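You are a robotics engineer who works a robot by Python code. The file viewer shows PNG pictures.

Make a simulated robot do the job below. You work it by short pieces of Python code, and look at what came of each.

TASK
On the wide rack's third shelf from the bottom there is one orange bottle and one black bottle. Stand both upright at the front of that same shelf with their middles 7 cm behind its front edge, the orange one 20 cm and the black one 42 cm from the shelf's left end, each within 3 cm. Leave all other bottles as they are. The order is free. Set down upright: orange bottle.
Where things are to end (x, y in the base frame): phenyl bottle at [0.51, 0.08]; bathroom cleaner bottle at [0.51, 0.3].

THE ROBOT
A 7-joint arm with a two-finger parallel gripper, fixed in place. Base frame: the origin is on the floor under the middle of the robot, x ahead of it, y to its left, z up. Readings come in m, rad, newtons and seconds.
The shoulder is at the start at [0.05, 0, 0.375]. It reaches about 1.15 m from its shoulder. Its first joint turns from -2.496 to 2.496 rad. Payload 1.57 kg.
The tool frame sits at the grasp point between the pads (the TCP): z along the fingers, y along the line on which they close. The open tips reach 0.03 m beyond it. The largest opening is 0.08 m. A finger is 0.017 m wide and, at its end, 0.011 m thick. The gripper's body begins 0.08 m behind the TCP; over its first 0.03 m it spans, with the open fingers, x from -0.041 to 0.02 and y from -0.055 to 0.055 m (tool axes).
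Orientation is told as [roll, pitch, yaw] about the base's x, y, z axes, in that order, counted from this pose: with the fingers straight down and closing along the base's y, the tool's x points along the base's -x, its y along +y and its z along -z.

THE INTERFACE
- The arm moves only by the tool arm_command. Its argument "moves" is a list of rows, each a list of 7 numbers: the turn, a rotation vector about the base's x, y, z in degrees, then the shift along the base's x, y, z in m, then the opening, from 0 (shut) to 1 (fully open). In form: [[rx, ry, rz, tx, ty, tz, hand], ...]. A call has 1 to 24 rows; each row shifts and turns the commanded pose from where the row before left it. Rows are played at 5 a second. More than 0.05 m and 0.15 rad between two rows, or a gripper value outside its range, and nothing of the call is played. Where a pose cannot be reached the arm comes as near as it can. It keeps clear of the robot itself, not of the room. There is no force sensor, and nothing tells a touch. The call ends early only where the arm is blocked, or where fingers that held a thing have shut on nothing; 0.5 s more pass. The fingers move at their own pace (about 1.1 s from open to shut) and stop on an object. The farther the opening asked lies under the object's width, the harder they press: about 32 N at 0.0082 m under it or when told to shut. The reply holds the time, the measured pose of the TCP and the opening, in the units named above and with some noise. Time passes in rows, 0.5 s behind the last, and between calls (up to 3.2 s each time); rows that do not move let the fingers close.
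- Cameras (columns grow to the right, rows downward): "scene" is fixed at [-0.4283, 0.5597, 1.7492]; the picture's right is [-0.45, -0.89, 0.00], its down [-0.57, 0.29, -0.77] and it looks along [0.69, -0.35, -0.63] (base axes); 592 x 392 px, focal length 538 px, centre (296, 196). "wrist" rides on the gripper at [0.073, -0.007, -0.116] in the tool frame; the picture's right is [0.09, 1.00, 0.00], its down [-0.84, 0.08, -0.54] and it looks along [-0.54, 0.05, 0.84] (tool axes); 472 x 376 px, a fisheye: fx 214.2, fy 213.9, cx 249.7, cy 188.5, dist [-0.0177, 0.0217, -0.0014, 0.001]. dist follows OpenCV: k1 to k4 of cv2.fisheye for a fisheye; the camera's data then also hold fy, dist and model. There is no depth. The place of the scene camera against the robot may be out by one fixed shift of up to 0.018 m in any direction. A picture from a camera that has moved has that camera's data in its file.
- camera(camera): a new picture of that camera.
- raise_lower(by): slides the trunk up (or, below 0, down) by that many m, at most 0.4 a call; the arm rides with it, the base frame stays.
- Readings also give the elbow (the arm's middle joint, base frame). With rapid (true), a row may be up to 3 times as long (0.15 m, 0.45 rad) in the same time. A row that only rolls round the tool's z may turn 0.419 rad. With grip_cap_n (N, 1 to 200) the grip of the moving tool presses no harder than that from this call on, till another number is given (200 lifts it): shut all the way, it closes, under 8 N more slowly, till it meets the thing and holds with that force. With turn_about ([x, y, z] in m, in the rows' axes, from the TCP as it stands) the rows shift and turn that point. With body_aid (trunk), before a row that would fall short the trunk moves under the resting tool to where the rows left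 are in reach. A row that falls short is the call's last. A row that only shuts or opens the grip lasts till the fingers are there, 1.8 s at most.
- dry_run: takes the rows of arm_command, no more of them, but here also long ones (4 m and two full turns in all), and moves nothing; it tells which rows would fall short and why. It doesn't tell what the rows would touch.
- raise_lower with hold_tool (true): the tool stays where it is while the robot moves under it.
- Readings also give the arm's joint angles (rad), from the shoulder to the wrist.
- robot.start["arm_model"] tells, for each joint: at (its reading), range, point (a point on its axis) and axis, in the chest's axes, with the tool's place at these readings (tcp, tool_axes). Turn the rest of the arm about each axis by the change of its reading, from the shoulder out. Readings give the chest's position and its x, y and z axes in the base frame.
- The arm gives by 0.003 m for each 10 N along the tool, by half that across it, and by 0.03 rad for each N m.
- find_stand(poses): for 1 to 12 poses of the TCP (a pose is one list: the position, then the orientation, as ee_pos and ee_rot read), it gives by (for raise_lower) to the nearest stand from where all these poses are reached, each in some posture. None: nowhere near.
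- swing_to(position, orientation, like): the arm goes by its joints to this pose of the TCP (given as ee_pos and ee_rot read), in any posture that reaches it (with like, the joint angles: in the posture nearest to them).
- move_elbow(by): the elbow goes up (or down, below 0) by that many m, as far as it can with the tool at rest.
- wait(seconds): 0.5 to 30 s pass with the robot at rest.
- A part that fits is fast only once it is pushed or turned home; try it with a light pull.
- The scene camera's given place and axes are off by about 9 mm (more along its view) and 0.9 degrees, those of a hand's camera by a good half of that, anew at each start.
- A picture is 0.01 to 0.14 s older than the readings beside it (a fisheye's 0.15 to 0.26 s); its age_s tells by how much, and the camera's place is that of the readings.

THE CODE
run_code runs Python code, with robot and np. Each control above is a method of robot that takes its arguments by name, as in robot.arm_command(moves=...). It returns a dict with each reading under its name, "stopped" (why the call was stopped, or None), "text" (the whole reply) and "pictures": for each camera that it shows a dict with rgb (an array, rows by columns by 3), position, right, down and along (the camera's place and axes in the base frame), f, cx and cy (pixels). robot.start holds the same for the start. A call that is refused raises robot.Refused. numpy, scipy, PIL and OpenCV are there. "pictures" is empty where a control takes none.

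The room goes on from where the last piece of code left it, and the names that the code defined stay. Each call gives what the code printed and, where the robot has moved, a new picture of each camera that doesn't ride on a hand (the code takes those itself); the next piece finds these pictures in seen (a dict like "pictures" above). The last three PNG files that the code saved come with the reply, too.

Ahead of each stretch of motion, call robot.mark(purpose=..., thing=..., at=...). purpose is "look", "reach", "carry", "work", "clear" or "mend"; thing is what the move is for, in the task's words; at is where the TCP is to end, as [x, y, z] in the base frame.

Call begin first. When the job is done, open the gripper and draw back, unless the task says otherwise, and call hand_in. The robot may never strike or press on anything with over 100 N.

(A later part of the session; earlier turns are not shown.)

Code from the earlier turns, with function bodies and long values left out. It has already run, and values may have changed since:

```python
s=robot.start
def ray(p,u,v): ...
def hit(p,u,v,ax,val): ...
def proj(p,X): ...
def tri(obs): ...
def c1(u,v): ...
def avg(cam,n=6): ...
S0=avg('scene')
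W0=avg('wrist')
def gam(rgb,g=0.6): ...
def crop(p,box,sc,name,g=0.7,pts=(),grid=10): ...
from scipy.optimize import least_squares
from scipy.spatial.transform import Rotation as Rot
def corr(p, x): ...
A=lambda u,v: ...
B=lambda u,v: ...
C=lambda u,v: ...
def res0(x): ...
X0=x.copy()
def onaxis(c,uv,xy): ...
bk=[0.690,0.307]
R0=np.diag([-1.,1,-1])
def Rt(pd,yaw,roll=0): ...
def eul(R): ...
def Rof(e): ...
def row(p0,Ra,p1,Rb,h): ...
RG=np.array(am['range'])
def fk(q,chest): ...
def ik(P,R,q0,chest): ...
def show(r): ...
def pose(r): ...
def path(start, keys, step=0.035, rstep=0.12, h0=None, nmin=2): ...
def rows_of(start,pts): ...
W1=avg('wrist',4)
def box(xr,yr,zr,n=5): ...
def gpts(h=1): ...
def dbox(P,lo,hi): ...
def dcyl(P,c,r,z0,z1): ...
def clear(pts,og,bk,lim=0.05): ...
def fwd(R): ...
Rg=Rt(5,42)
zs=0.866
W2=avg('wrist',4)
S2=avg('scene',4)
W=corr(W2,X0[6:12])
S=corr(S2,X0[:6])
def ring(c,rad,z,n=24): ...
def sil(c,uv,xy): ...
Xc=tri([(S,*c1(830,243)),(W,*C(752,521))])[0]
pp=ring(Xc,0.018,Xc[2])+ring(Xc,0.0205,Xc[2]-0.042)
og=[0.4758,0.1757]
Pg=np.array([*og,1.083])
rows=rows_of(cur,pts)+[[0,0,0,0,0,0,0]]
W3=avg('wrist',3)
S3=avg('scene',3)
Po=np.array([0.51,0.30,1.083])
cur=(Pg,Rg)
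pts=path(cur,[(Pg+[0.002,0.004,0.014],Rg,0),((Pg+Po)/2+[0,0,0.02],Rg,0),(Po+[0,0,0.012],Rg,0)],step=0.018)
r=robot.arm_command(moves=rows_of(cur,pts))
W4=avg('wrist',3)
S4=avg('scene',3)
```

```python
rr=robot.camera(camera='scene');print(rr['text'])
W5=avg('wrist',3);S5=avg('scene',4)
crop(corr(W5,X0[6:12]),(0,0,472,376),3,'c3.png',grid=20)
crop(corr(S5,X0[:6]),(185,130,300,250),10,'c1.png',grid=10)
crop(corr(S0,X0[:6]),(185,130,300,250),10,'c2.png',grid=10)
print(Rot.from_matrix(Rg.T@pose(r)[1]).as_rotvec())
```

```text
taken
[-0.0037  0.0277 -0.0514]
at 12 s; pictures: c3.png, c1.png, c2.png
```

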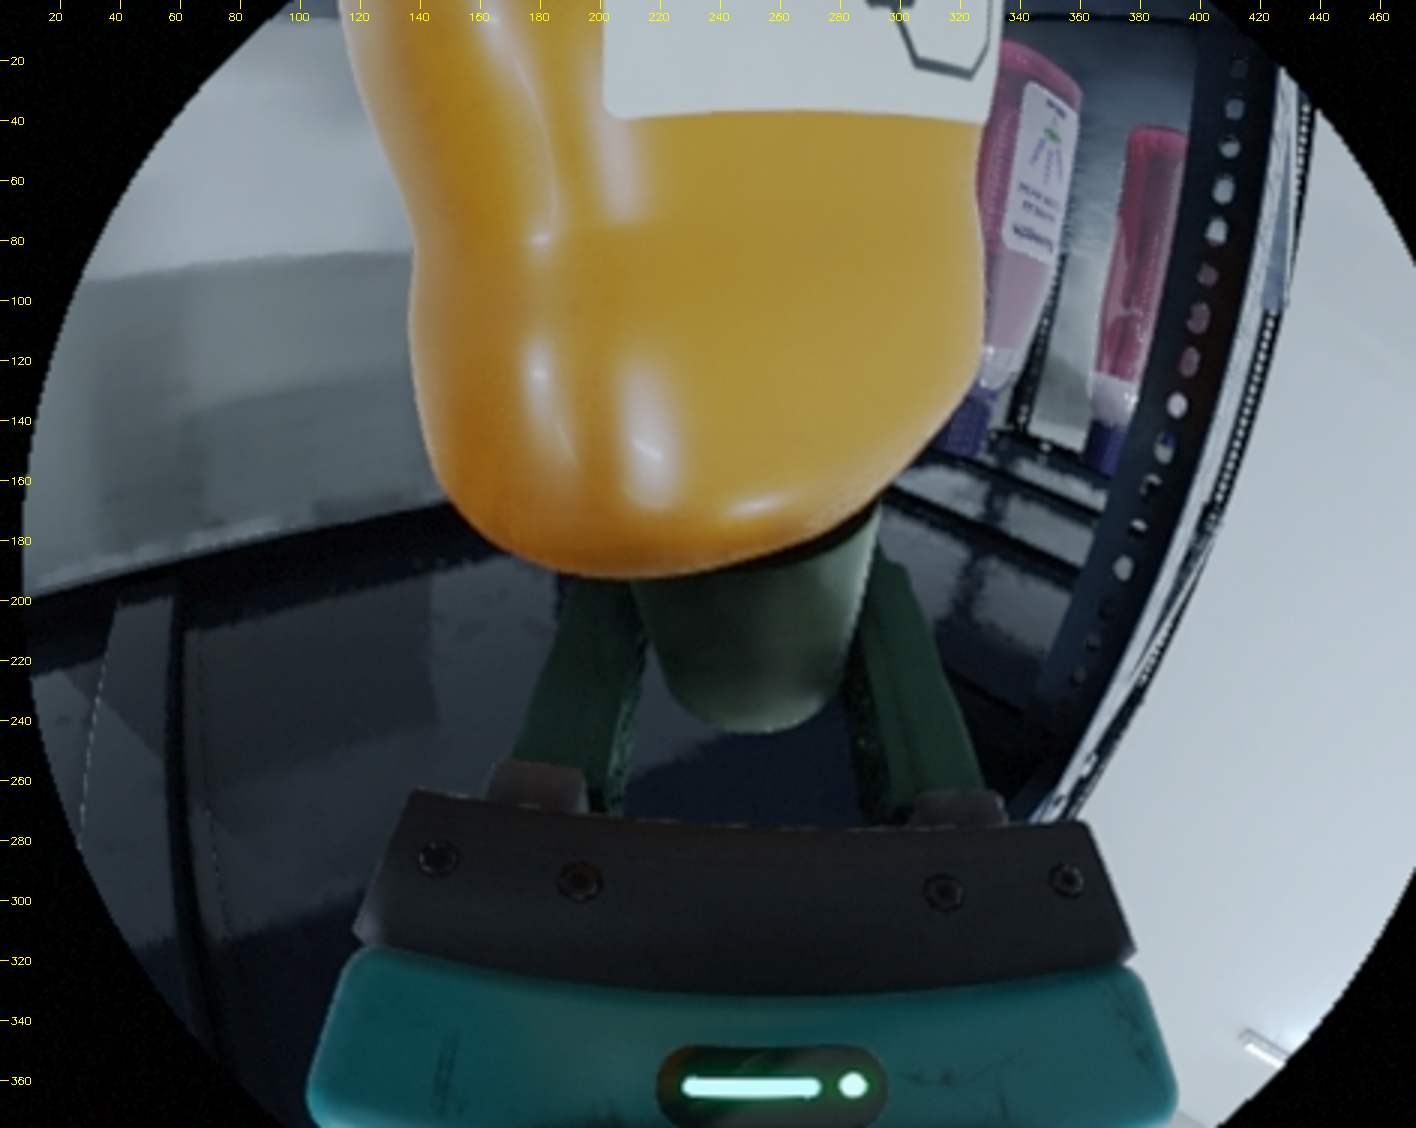

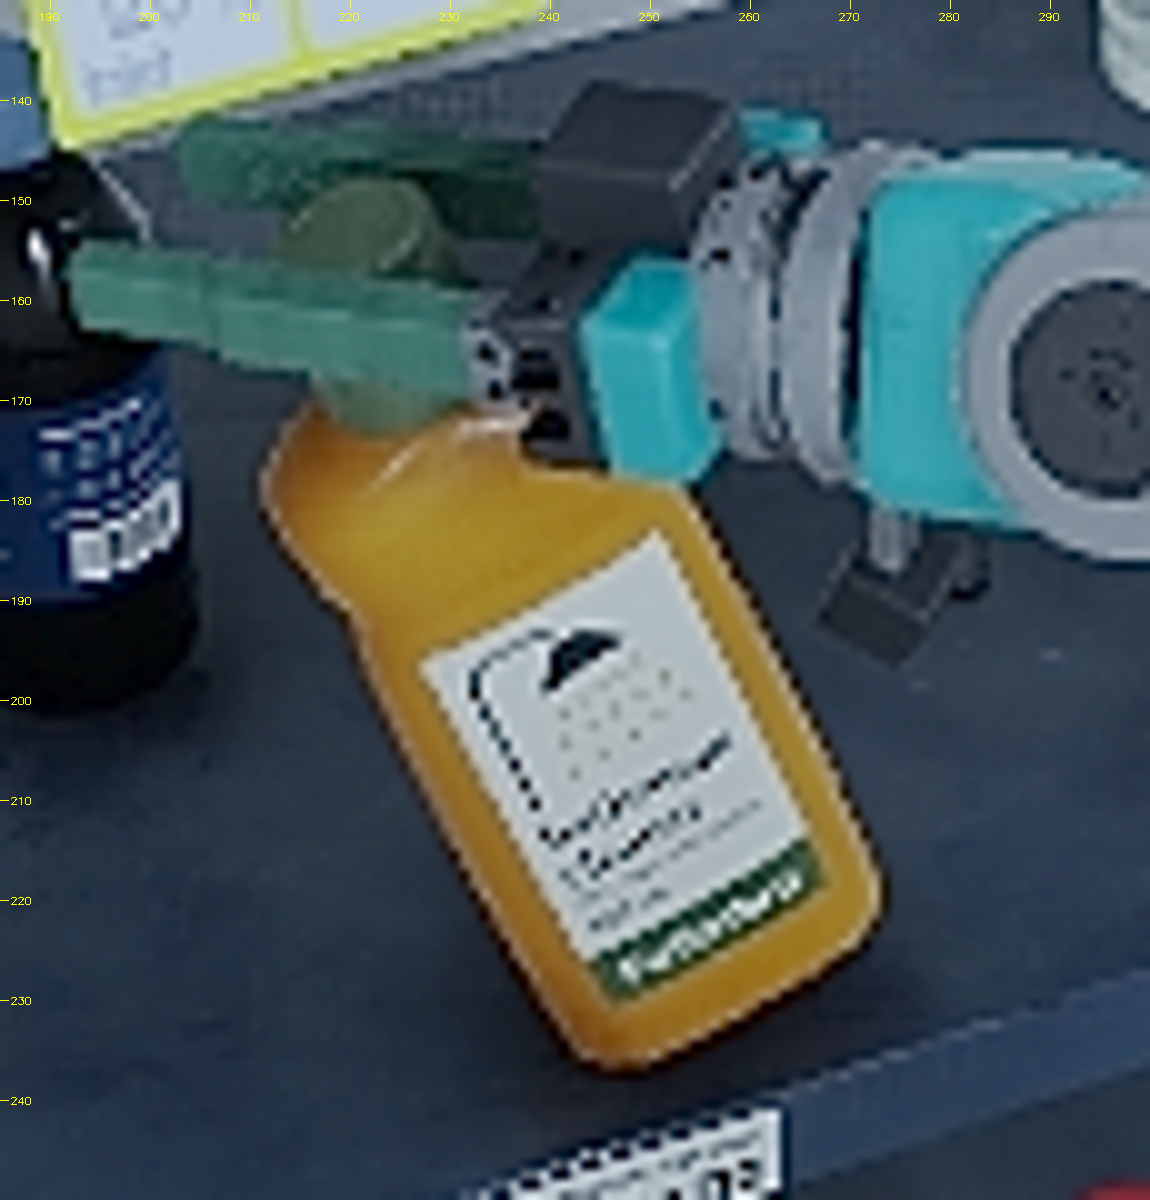

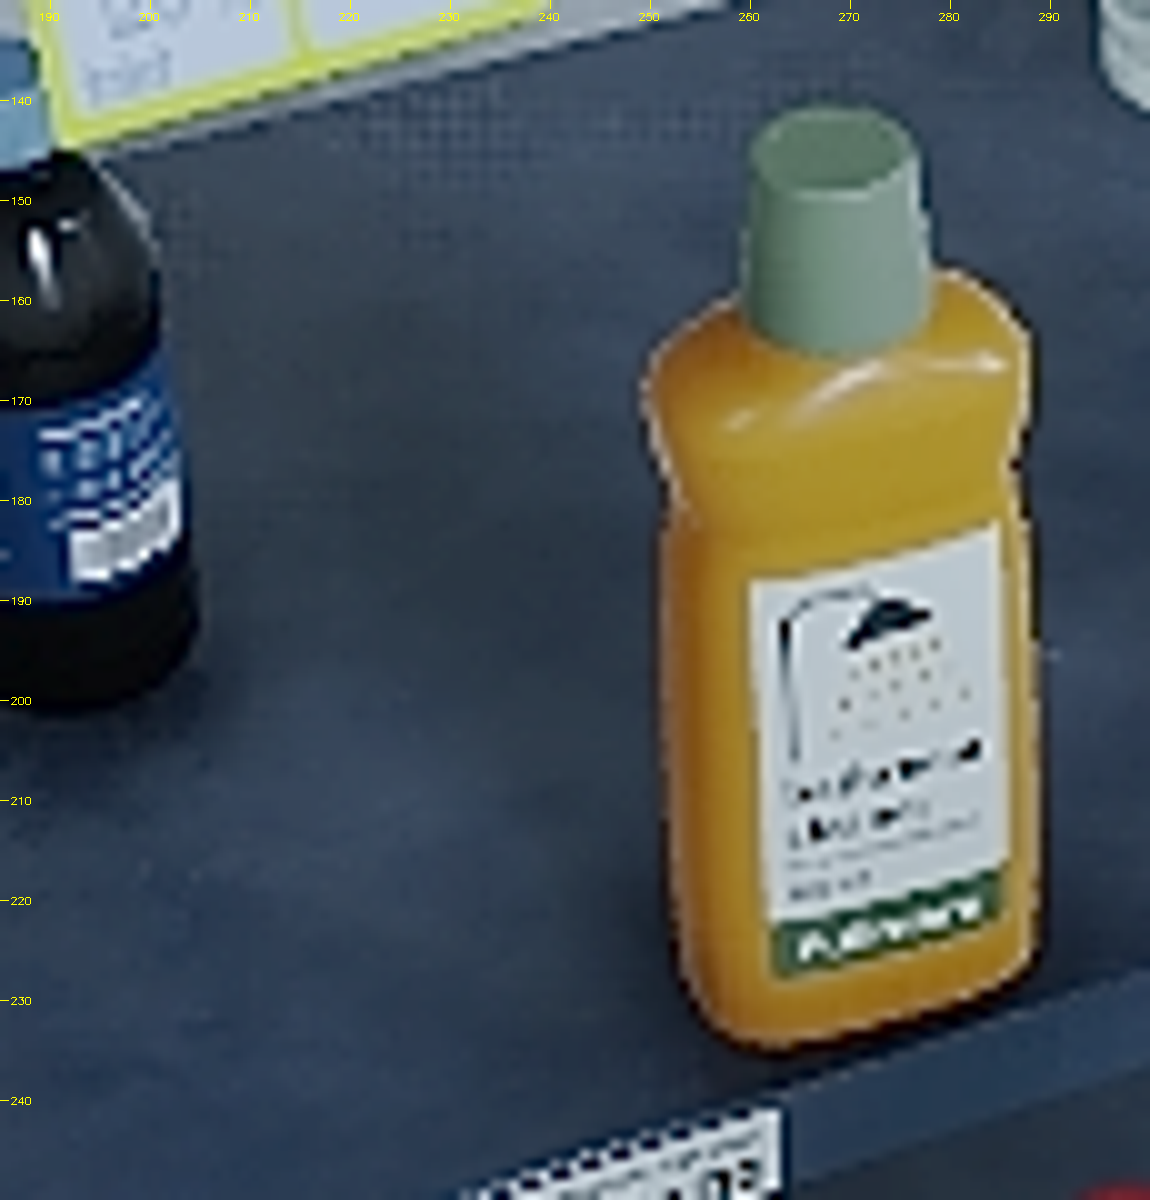

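```python
D=lambda u,v:np.array([185+u/10,130+v/10])
S=corr(S0,X0[:6]);Wa=corr(W2,X0[6:12]);Wb=corr(W3,X0[6:12]);Wc=corr(W5,X0[6:12])
TR,e=tri([(S,*D(998,520)),(Wa,*C(768,236)),(Wb,509/2,154/2)]);print(TR,e)
TL,e=tri([(S,*D(750,580)),(Wa,*C(888,256)),(Wb,629/2,179/2)]);print(TL,e)
SH,e=tri([(S,*D(888,622)),(Wa,*C(855,190)),(Wb,604/2,104/2)]);print(SH,e)
BL=hit(S,*D(775,978),0,TL[0]);BR=hit(S,*D(1003,915),0,TR[0]);print(BL,BR)
O0=np.array([*og,zs]); M={k:v-O0 for k,v in dict(TR=TR,TL=TL,SH=SH,BL=BL,BR=BR,CT=Xc).items()}
ob0=dict(TL=D(750,580),TR=D(998,520),BL=D(775,978),BR=D(1003,915),SH=D(888,622),CT=D(833,150))
off={k:ob0[k]-proj(S,M[k]+O0) for k in ob0}
def fitb(obS,obW,Wc,x0):
    def f(x):
        R=Rot.from_rotvec(x[:3]).as_matrix()
        return np.concatenate([(proj(S,R@M[k]+x[3:])+off[k]-v)/0.4 for k,v in obS.items()]+[(proj(Wc,R@M[k]+x[3:])-v)/3 for k,v in obW.items()])
    so=least_squares(f,x0,x_scale=[.1]*3+[.01]*3);return so
so=fitb(dict(TL=D(418,660),TR=D(655,528),BL=D(612,1007),BR=D(832,882),SH=D(580,655),CT=D(352,228)),dict(TR=C(607,122),TL=C(985,125)),Wc,np.r_[-.3,0,0,.48,.21,.88])
Rb=Rot.from_rotvec(so.x[:3]).as_matrix();tb=so.x[3:]
print(so.x,so.fun.round(1));print('axis',Rb[:,2],np.degrees(np.arccos(Rb[2,2])),'cap top',Rb@M['CT']+tb)
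Pm,Rm=pose(r);print('cap in tool',Rm.T@(Rb@M['CT']+tb-Pm),'axis in tool',Rm.T@Rb[:,2])
for a in (-.018,.018):
    for b in (-.035,.035): print(a,b,Rb@[a,b,0]+tb)
```

```text
[0.4523 0.1495 1.0125] [np.float64(0.0021855992849946024), np.float64(0.0023491330257502463), np.float64(0.000920769941562593)]
[0.4583 0.2076 1.0124] [np.float64(0.0031024401952258877), np.float64(0.0025407749770032786), np.float64(0.0010104576967467054)]
[0.4506 0.1782 0.9956] [np.float64(0.0030062792897066004), np.float64(0.0025613651689853365), np.float64(0.0007877895878130294)]
[0.4583 0.2066 0.8886] [0.4523 0.1499 0.8911]
[-0.2971  0.0473  0.0484  0.4793  0.2102  0.88  ] [ 0.1 -0.6  0.2  0.1  1.1 -0.5 -0.7  0.3 -1.1  0.6  0.1 -0.2 -0.3 -0.
  0.8 -0.2]
axis [0.0394 0.2937 0.9551] 17.236746998500447 cap top [0.4893 0.2802 1.1074]
cap in tool [-0.0052  0.     -0.029 ] axis in tool [-0.9832  0.1412  0.1153]
-0.018 -0.035 [0.4632 0.176  0.8912]
-0.018 0.035 [0.4594 0.2428 0.8708]
0.018 -0.035 [0.4991 0.1775 0.8892]
0.018 0.035 [0.4953 0.2443 0.8688]
at 12 s; pictures: none, as the robot has not moved
```

```python
def camR(p): return np.array([p['right'],p['down'],p['along']]).T
Rc=R0.T@camR(W0); tc=R0.T@(W0['position']-np.array(s['ee_pos']))
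def toolpose(p):
    R=Rot.from_matrix(camR(p)@Rc.T).as_matrix(); return p['position']-R@tc,R
for n,Wx in (('W2',W2),('W3',W3),('W4',W4),('W5',W5)):
    P_,R_=toolpose(Wx);print(n,P_,Rot.from_matrix(Rg.T@R_).as_rotvec())
print(np.array(rows_of(cur,pts)).round(4)); print(r['text'])
cmd=(Po+[0,0,0.012],Rg)
for yaw in (70,80,90):
  for pd in (5,20):
    keys=[(cmd[0]+[-.01,-.07,-.002],Rg),([.43,.16,1.09],Rg),([.45,.11,1.03],Rt(pd,yaw-12)),([.475,.12,.99],Rt(pd,yaw)),([.479,.21,.985],Rt(pd,yaw)),([.51,.30,1.0],Rt(pd,yaw))]
    rows=[];a=cmd
    for k in keys: rows.append(row(*a,*k,0));a=(np.array(k[0]),k[1])
    print(yaw,pd,robot.dry_run(moves=rows)['text'])
```

```text
W2 [0.4269 0.1238 1.0827] [ 0.0019 -0.0037  0.0007]
W3 [0.4775 0.1783 1.08  ] [-0.0096  0.0051 -0.0058]
W4 [0.5115 0.2974 1.0982] [-0.0067  0.0253 -0.0509]
W5 [0.5115 0.2974 1.0982] [-0.0067  0.0253 -0.0509]
[[ 0.      0.      0.      0.0005  0.0008  0.0053  0.    ]
 [ 0.      0.      0.      0.0019  0.0042  0.0092  0.    ]
 [ 0.      0.      0.      0.0044  0.0152  0.0032  0.    ]
 [ 0.      0.      0.      0.0038  0.0156  0.0014  0.    ]
 [ 0.      0.      0.      0.0038  0.0157  0.0007  0.    ]
 [ 0.      0.      0.      0.0041  0.0156  0.0001  0.    ]
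 [ 0.      0.      0.      0.0042  0.0156 -0.0009  0.    ]
 [ 0.      0.      0.      0.0042  0.0155 -0.0018  0.    ]
 [ 0.      0.      0.      0.0037  0.0131 -0.0023  0.    ]
 [ 0.      0.      0.      0.0024  0.0087 -0.0019  0.    ]
 [ 0.      0.      0.      0.0012  0.0043 -0.001   0.    ]]
time_s: 11.9
ee_pos: [0.5104, 0.2989, 1.099]
ee_rot: [-0.416, -1.445, 1.155]
width: 0.0371
joint angles: [-0.595, -0.063, 0.101, 0.389, 0.232, 0.115, -0.478]
elbow: [0.1294, -0.0098, 1.0929]
joints allow a turn about the tool's z of: [3.316, -3.665]
trunk travel left (down, up): [-0.205, 0.005]
chest position: [0.0001, 0.0002, 0.5699]
chest axes: [[1.0, -0.0001, 0.0008], [0.0001, 1.0, -0.0001], [-0.0008, 0.0001, 1.0]]
70 5 every row is in reach
70 20 every row is in reach
80 5 every row is in reach
80 20 every row is in reach
90 5 every row is in reach
90 20 every row is in reach
at 12 s; pictures: scene
```

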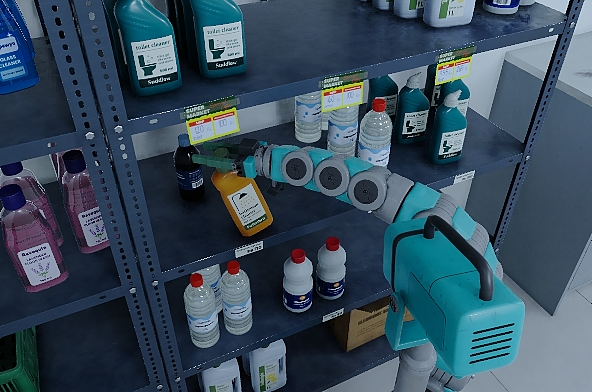

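```python
robot.mark(purpose='mend',thing='orange bottle',at=(cmd[0]+[-.010,-.070,0]).tolist())
def go(keys,**kw):
    global cmd,r
    pts=path(cmd,keys,**kw); r=robot.arm_command(moves=rows_of(cmd,pts)); show(r); cmd=(pts[-1][0],pts[-1][1])
    P_,R_=pose(r);print('dev',P_-cmd[0],Rot.from_matrix(cmd[1].T@R_).as_rotvec())
go([(cmd[0]+[-.006,-.042,0],Rg,0)],step=0.009)
W6=avg('wrist',3);S6=avg('scene',4)
crop(corr(W6,X0[6:12]),(0,0,472,376),3,'c3.png',grid=20)
crop(corr(S6,X0[:6]),(185,130,300,250),10,'c1.png',grid=10)
```

```text
{'stopped': None, 'time_s': 13.7, 'ee_pos': [0.5035, 0.2573, 1.1006], 'ee_rot': [0.071, -1.479, 0.67], 'width': 0.0364, 'joint angles': [-0.555, -0.087, 0.157, 0.407, 0.208, 0.115, -0.499], 'elbow': [0.1197, -0.0455, 1.0858], 'chest position': [-0.0004, 0.0003, 0.5697]}
dev [-0.0005 -0.0007  0.0056] [-0.0082  0.0043  0.0058]
at 14 s; pictures: scene, c3.png, c1.png
```

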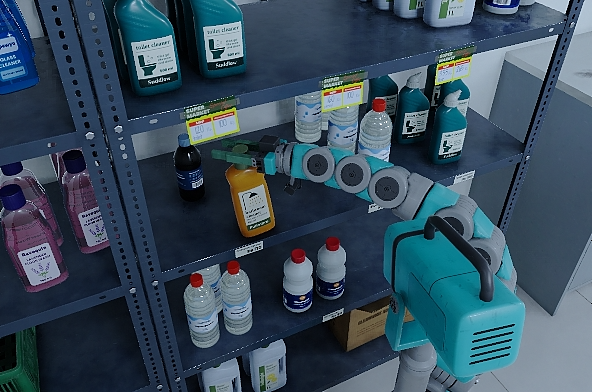

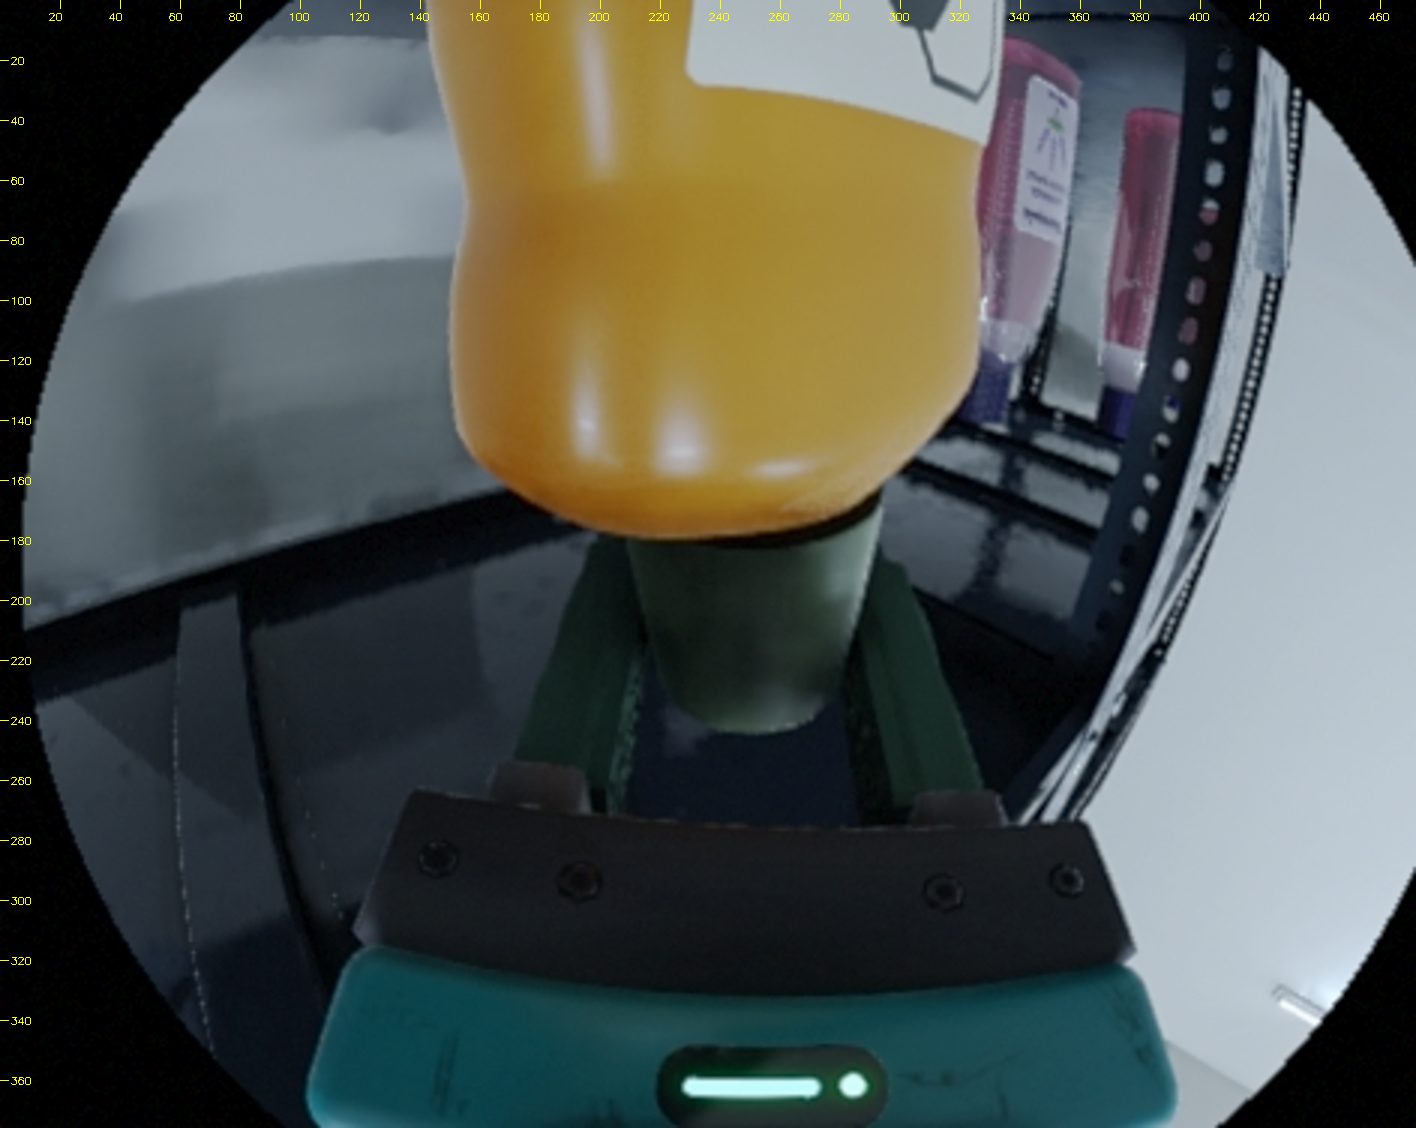

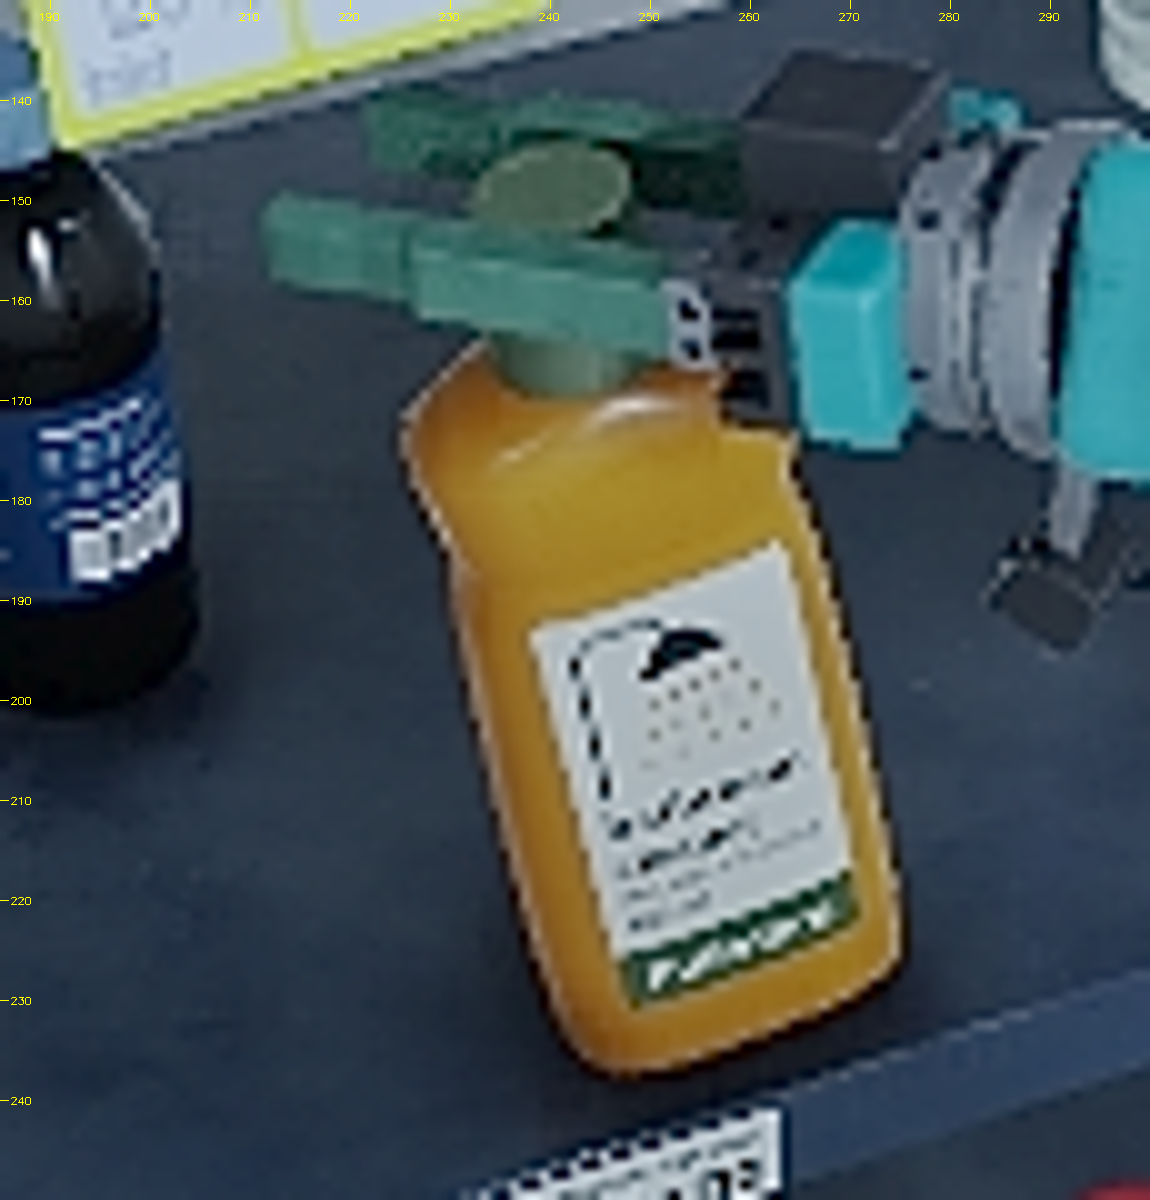

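```python
so=fitb(dict(TL=D(530,630),TR=D(782,540),BL=D(635,1012),BR=D(860,915),SH=D(681,650),CT=D(553,187)),dict(TR=C(688,85),TL=C(987,148)),corr(W6,X0[6:12]),so.x)
Rb=Rot.from_rotvec(so.x[:3]).as_matrix();tb=so.x[3:]
ct=Rb@M['CT']+tb
print(so.x,so.fun.round(1));print('axis',Rb[:,2],np.degrees(np.arccos(Rb[2,2])),'cap top',ct)
dl=tb[:2]-ct[:2];print(dl)
if abs(dl[0])<0.012 and -0.04<dl[1]<-0.018:
    go([(cmd[0]+[dl[0],dl[1],0],Rg,0)],step=0.009)
    W7=avg('wrist',3);S7=avg('scene',4)
    crop(corr(W7,X0[6:12]),(0,0,472,376),3,'c3.png',grid=20)
    crop(corr(S7,X0[:6]),(185,130,300,250),10,'c1.png',grid=10)
```

```text
[-0.1253  0.0144  0.0224  0.4777  0.2085  0.8729] [ 0.4 -0.7 -0.3 -0.8 -0.1 -0.8  0.2  1.1  0.   0.4 -0.3  0.8 -0.3 -0.2
  0.5  0.4]
axis [0.013  0.1252 0.9921] 7.228775109666051 cap top [0.4814 0.2384 1.1092]
[-0.0037 -0.0298]
{'stopped': None, 'time_s': 15.3, 'ee_pos': [0.4987, 0.2299, 1.098], 'ee_rot': [0.198, -1.477, 0.542], 'width': 0.0362, 'joint angles': [-0.515, -0.101, 0.195, 0.414, 0.176, 0.124, -0.527], 'elbow': [0.1153, -0.0714, 1.0789], 'chest position': [-0.0001, 0.0005, 0.5697]}
dev [-0.0016  0.0017  0.003 ] [-0.0077  0.0048  0.0178]
at 15 s; pictures: scene, c3.png, c1.png
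```

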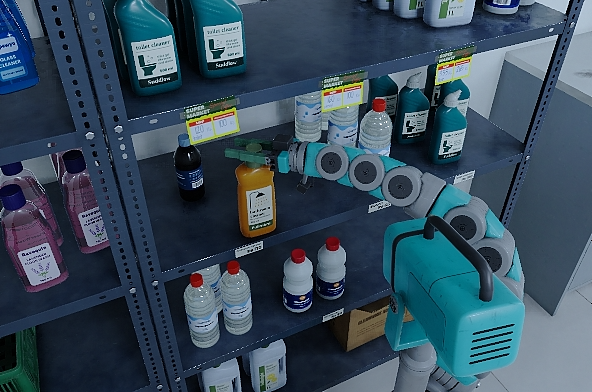

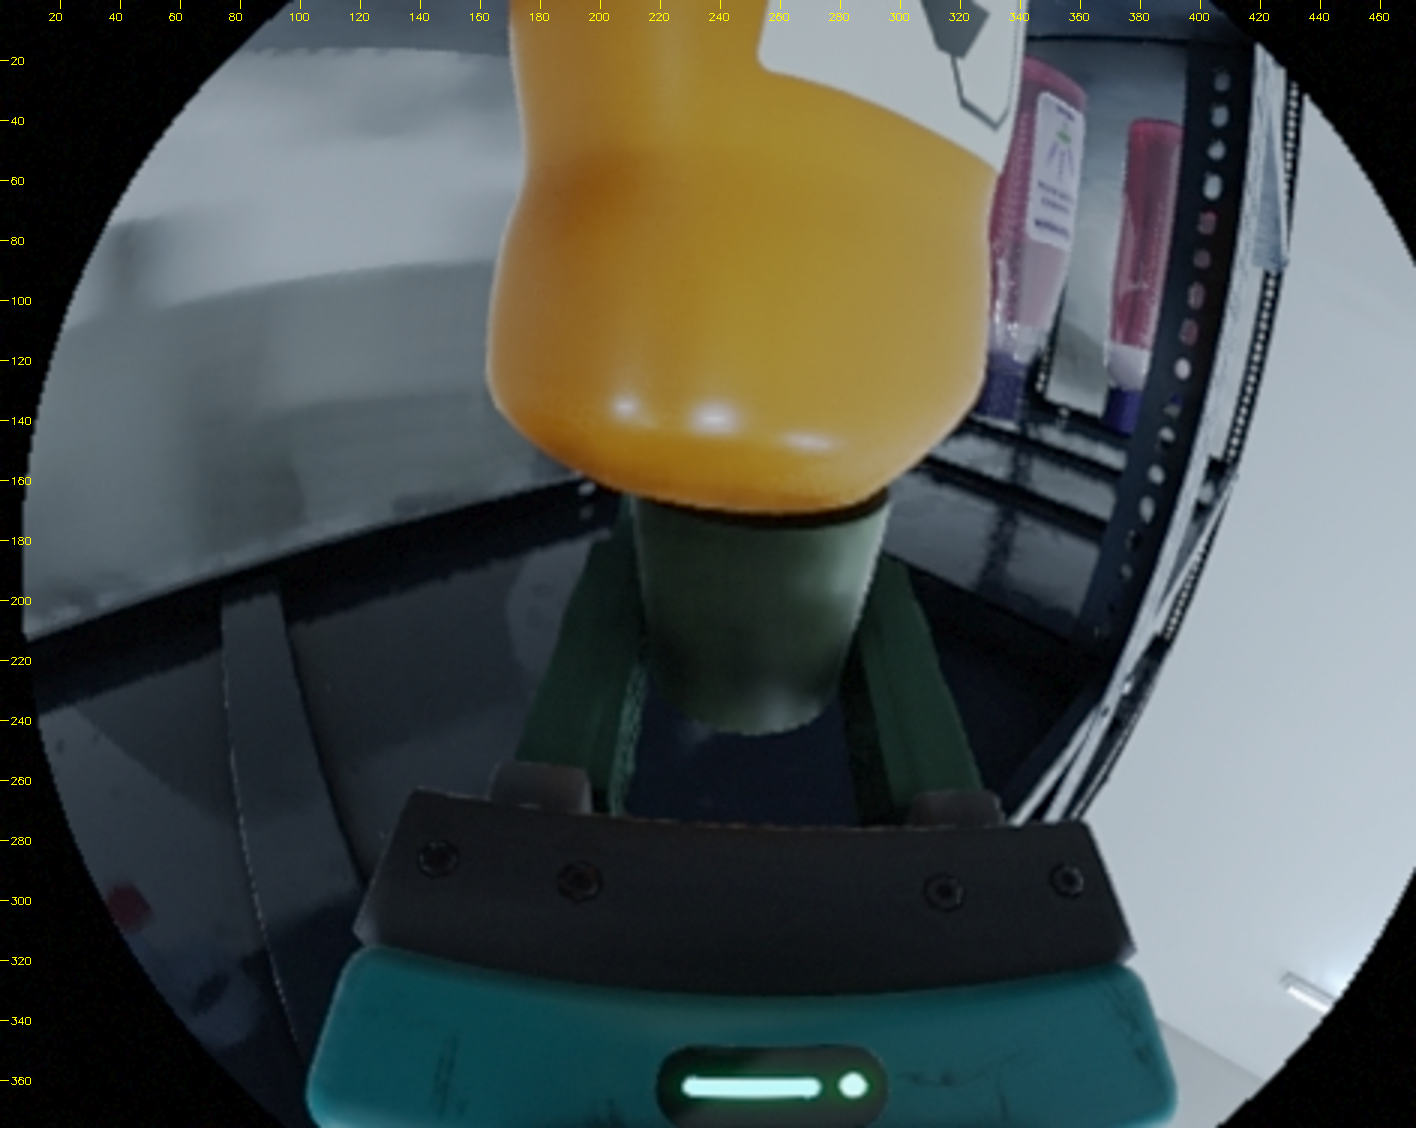

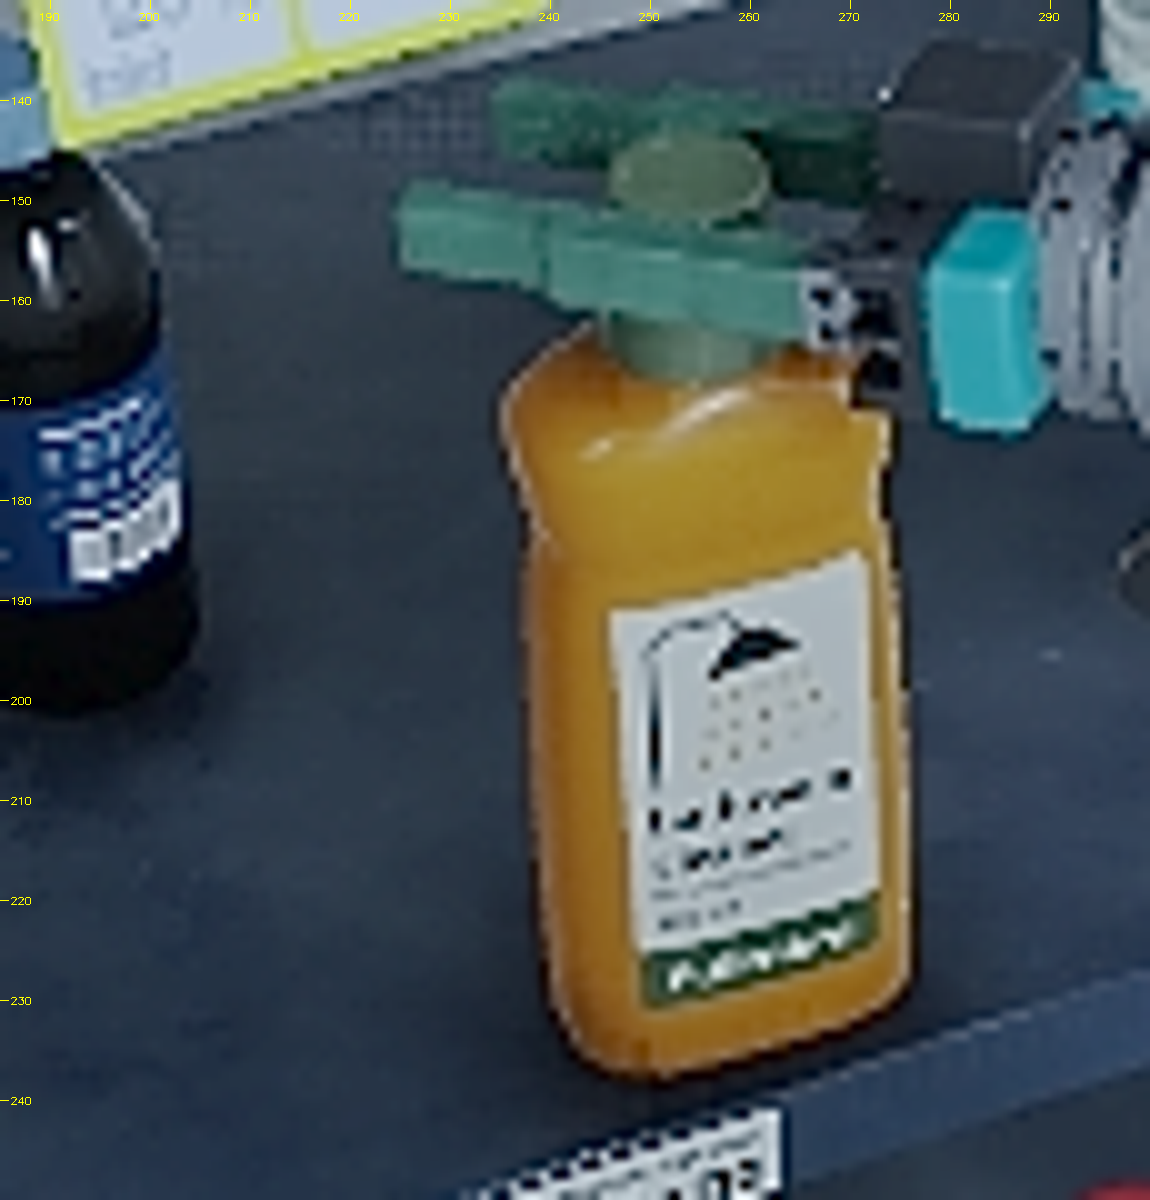

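```python
so=fitb(dict(TL=D(608,611),TR=D(863,549),BL=D(643,1010),BR=D(880,943),SH=D(752,650),CT=D(690,177)),dict(TR=C(758,68),TL=C(1000,175)),corr(W7,X0[6:12]),so.x)
Rb=Rot.from_rotvec(so.x[:3]).as_matrix();tb=so.x[3:];ct=Rb@M['CT']+tb
print(so.x,so.fun.round(1));print('axis',Rb[:,2],np.degrees(np.arccos(Rb[2,2])),'cap top',ct)
data=[([0.183,-0.014,-0.033,0.323,0.068,0.63,-0.164],[0.3941,-0.0398,0.7364],[0.1565,-0.0022,0.9917],0.4597),
([-0.251,-0.185,0.325,0.461,0.084,0.171,-0.62],[0.4232,0.1235,1.0852],[0.029,-0.1488,1.0441],.5692),
([-0.403,-0.138,0.269,0.443,0.12,0.134,-0.609],[0.4753,0.1777,1.0823],[0.0875,-0.1165,1.0618],.5692),
([-0.595,-0.063,0.101,0.389,0.232,0.115,-0.478],[0.5104,0.2989,1.097],[0.1294,-0.0098,1.0929],.5699),
([-0.555,-0.087,0.157,0.407,0.208,0.115,-0.499],[0.5035,0.2573,1.098],[0.1197,-0.0455,1.0858],.5697),
([-0.515,-0.101,0.195,0.414,0.176,0.124,-0.527],[0.4987,0.2299,1.097],[0.1153,-0.0714,1.0789],.5697)]
def fk2(q,cz,L):
    # L: first, s2, g23, s3, g34, s4, g46, s6, tool
    seq=[(0,0,(0,0,-1))]+[(L[0],1,(0,1,0))]+[(L[1],1,(0,1,0))]*2+[(L[2],2,(1,0,0)),(L[3],2,(1,0,0)),(L[4],3,(0,1,0))]+[(L[5],3,(0,1,0))]*3+[(L[6]/2,4,(0,0,1)),(L[6]/2,5,(0,1,0))]+[(L[7],5,(0,1,0))]*2+[(0.06,6,(0,0,1))]
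    R=np.eye(3);t=np.array([0.05,0,cz-0.0847]);pts=[]
    for l,j,a in seq:
        t=t+R[:,2]*l;pts.append(t);R=R@Rot.from_rotvec(np.array(a)*q[j]).as_matrix()
    return t+R[:,2]*(L[8]-0.06),R,np.array(pts)
L0=np.array([.085,.072,.072,.072,.072,.072,.144,.072,.215])
def f(L):
    o=[]
    for q,P,E,cz in data:
        p_,R_,pts=fk2(q,cz,L);o+=list((p_-P)/.002)+list((pts[9]-E)/.002)
    return np.r_[o,(L-L0)/np.array([.02]*8+[.001])]
sl=least_squares(f,L0);LL=sl.x;print(LL,np.abs(sl.fun).max(),fk2(data[1][0],.5692,LL)[1],Rg)
def ik2(P,R,q0,cz=.5695):
    q=np.array(q0,float)
    for it in range(15):
        p_,R_,_=fk2(q,cz,LL);e=np.r_[P-p_,Rot.from_matrix(R@R_.T).as_rotvec()]
        if np.linalg.norm(e)<1e-4:break
        J=np.zeros((6,7))
        for i in range(7):
            q2=q.copy();q2[i]+=1e-5;p2,R2,_=fk2(q2,cz,LL);J[:,i]=np.r_[p2-p_,Rot.from_matrix(R2@R_.T).as_rotvec()]/1e-5
        q=np.clip(q+J.T@np.linalg.solve(J@J.T+1e-6*np.eye(6),e),RG[:,0],RG[:,1])
    return q,np.linalg.norm(e)
def armclear(pts,q,og,verbose=True):
    for i,(P,R,h) in enumerate(pts):
        q,e=ik2(P,R,q);a=fk2(q,.5695,LL)[2];a=np.concatenate([np.linspace(a[k],a[k+1],5) for k in range(len(a)-1)])
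        d=dict(shelf=dbox(a,[.44,-.65,.832],[.9,.5,zs]).min(),tag2=dbox(a,[.435,-.04,1.17],[.445,.07,1.26]).min(),tag1=dbox(a,[.435,.25,1.17],[.445,.355,1.26]).min(),water=dcyl(a,[.52,-.134],.04,zs,1.12).min(),org=dbox(a,[og[0]-.025,og[1]-.044,zs],[og[0]+.025,og[1]+.044,zs+.24]).min())
        if verbose: print(i,P.round(3),q.round(2),round(e,4),{k:round(float(v),3) for k,v in d.items()})
    return q
og=[0.477,0.209]
def about(c,pd,yaw,back,z,h):
    y=np.radians(yaw);return (np.array([c[0]+back*np.cos(y),c[1]+back*np.sin(y),z]),Rt(pd,yaw),h)
keys=[about(og,5,64,.02,1.09,1),about(og,5,83,.012,1.075,1),about(og,5,85,.01,1.03,1),about(og,5,85,.01,.985,1)]
pts=path(cmd,keys,step=0.025);print(clear(pts,og,bk));q=armclear(pts,r['joint angles'],og)
print('water',hit(S,150+917/4,60+167/4,2,zs+.248),hit(S,150+890/4,60+521/4,2,zs))
print('W1 orange base',[hit(corr(W1,X0[6:12]),*C(*uv),2,zs+.002) for uv in ((1285,775),(1320,768),(1355,772),(1213,840))])
```

```text
[-0.0028  0.0012  0.0045  0.4784  0.2075  0.867 ] [ 0.7 -0.4 -0.2 -0.5  0.8 -0.4 -0.8  0.1 -0.1  0.1 -0.4 -0.2  0.7 -1.
  0.1  0.2]
axis [0.0012 0.0028 1.    ] 0.17229505253703334 cap top [0.4794 0.2082 1.1052]
[0.0852 0.0745 0.0664 0.0747 0.0702 0.0718 0.1315 0.0737 0.215 ] 2.258738190521248 [[-0.0626 -0.6675  0.742 ]
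 [-0.0559  0.7446  0.6652]
 [-0.9965  0.0002 -0.0839]] [[-0.0648 -0.6691  0.7403]
 [-0.0583  0.7431  0.6666]
 [-0.9962  0.     -0.0872]]
{('fing', 'obody'): (0.0103, 6), ('fing', 'ocap'): (0.0178, 0), ('body', 'tag1'): (0.0479, 0), ('body', 'tag2'): (0.0423, 1), ('body', 'obody'): (0.0197, 3), ('body', 'ocap'): (0.0298, 0), ('cam', 'obody'): (0.0298, 0), ('wrist', 'tag2'): (0.0081, 5), ('wrist', 'obody'): (0.0474, 0), ('cam', 'shelf'): (0.0363, 11)}
0 [0.498 0.228 1.095] [-0.53 -0.1   0.22  0.41  0.15  0.13 -0.57] 0.0 {'shelf': 0.248, 'tag2': 0.092, 'tag1': 0.151, 'water': 0.235, 'org': 0.078}
1 [0.495 0.228 1.094] [-0.56 -0.1   0.28  0.4   0.12  0.15 -0.64] 0.0 {'shelf': 0.246, 'tag2': 0.085, 'tag1': 0.157, 'water': 0.22, 'org': 0.079}
2 [0.49  0.228 1.093] [-0.61 -0.1   0.34  0.38  0.08  0.19 -0.72] 0.0001 {'shelf': 0.243, 'tag2': 0.076, 'tag1': 0.166, 'water': 0.196, 'org': 0.081}
3 [0.487 0.227 1.091] [-0.67 -0.1   0.4   0.36  0.06  0.23 -0.81] 0.0001 {'shelf': 0.239, 'tag2': 0.07, 'tag1': 0.174, 'water': 0.17, 'org': 0.083}
4 [0.484 0.226 1.088] [-0.73 -0.09  0.44  0.33  0.05  0.28 -0.88] 0.0001 {'shelf': 0.236, 'tag2': 0.068, 'tag1': 0.182, 'water': 0.142, 'org': 0.086}
5 [0.481 0.224 1.084] [-0.8  -0.08  0.47  0.29  0.06  0.34 -0.95] 0.0001 {'shelf': 0.229, 'tag2': 0.067, 'tag1': 0.19, 'water': 0.115, 'org': 0.091}
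6 [0.479 0.221 1.076] [-0.86 -0.07  0.5   0.26  0.07  0.4  -1.01] 0.0001 {'shelf': 0.207, 'tag2': 0.075, 'tag1': 0.199, 'water': 0.088, 'org': 0.097}
7 [0.478 0.219 1.052] [-0.84 -0.08  0.54  0.27  0.04  0.4  -1.06] 0.0 {'shelf': 0.186, 'tag2': 0.1, 'tag1': 0.213, 'water': 0.08, 'org': 0.099}
8 [0.478 0.219 1.027] [-0.81 -0.08  0.57  0.29  0.01  0.39 -1.09] 0.0 {'shelf': 0.166, 'tag2': 0.125, 'tag1': 0.226, 'water': 0.077, 'org': 0.1}
9 [0.478 0.219 1.006] [-0.77 -0.09  0.6   0.31 -0.03  0.38 -1.12] 0.0 {'shelf': 0.148, 'tag2': 0.146, 'tag1': 0.239, 'water': 0.077, 'org': 0.1}
10 [0.478 0.219 0.992] [-0.74 -0.09  0.62  0.32 -0.05  0.37 -1.14] 0.0 {'shelf': 0.136, 'tag2': 0.16, 'tag1': 0.248, 'water': 0.076, 'org': 0.1}
11 [0.478 0.219 0.985] [-0.72 -0.09  0.63  0.32 -0.05  0.37 -1.15] 0.0063 {'shelf': 0.132, 'tag2': 0.165, 'tag1': 0.252, 'water': 0.077, 'org': 0.1}
water [ 0.5149 -0.1302  1.114 ] [ 0.4888 -0.1218  0.866 ]
W1 orange base [array([0.4509, 0.1532, 0.868 ]), array([0.4501, 0.1752, 0.868 ]), array([0.4571, 0.209 , 0.868 ]), array([0.4863, 0.1415, 0.868 ])]
at 15 s; pictures: none, as the robot has not moved
```

```python
og=[0.4775,0.208]
keys=[about(og,1,64,.02,1.082,1),about(og,0,82,.012,1.07,1),about(og,3,84,.01,1.03,1),about(og,7,84,.01,.985,1)]
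pts=path(cmd,keys,step=0.025);print(clear(pts,og,bk))
rows=[[0,0,0,0,0,0,1]]+rows_of(cmd,pts)
t=robot.dry_run(moves=rows)['text'];print(t)
if t.startswith('every row'):
    robot.mark(purpose='mend',thing='orange bottle',at=keys[-1][0].tolist())
    pts=path(cmd,keys[:1]+[about(og,0,83,.012,1.075,1)],step=0.025)
    r=robot.arm_command(moves=[[0,0,0,0,0,0,1]]+rows_of(cmd,pts));show(r);cmd=pts[-1][:2]
    W8=avg('wrist',3);S8=avg('scene',4)
    crop(corr(W8,X0[6:12]),(0,0,472,376),3,'c3.png',grid=20,pts=[[*og,zs+h] for h in (.1,.15,.195,.238)]+[[*bk,zs+h] for h in (0,.09,.172)])
    crop(corr(S8,X0[:6]),(150,60,480,330),4,'c1.png',grid=20)
```

```text
{('fing', 'obody'): (0.0093, 6), ('fing', 'ocap'): (0.0188, 1), ('body', 'tag1'): (0.049, 0), ('body', 'tag2'): (0.0438, 0), ('body', 'obody'): (0.0099, 3), ('body', 'ocap'): (0.0291, 0), ('cam', 'obody'): (0.0289, 0), ('wrist', 'tag2'): (0.029, 3), ('wrist', 'obody'): (0.0464, 0), ('cam', 'shelf'): (0.0402, 11)}
every row is in reach
{'stopped': None, 'time_s': 19.2, 'ee_pos': [0.4785, 0.2194, 1.0731], 'ee_rot': [-0.169, -1.567, 1.621], 'width': 0.08, 'joint angles': [-0.88, -0.094, 0.555, 0.276, 0.03, 0.367, -1.049], 'elbow': [0.2623, -0.1541, 0.9796], 'chest position': [0.0003, -0.0006, 0.5694]}
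at 19 s; pictures: scene, c3.png, c1.png
```

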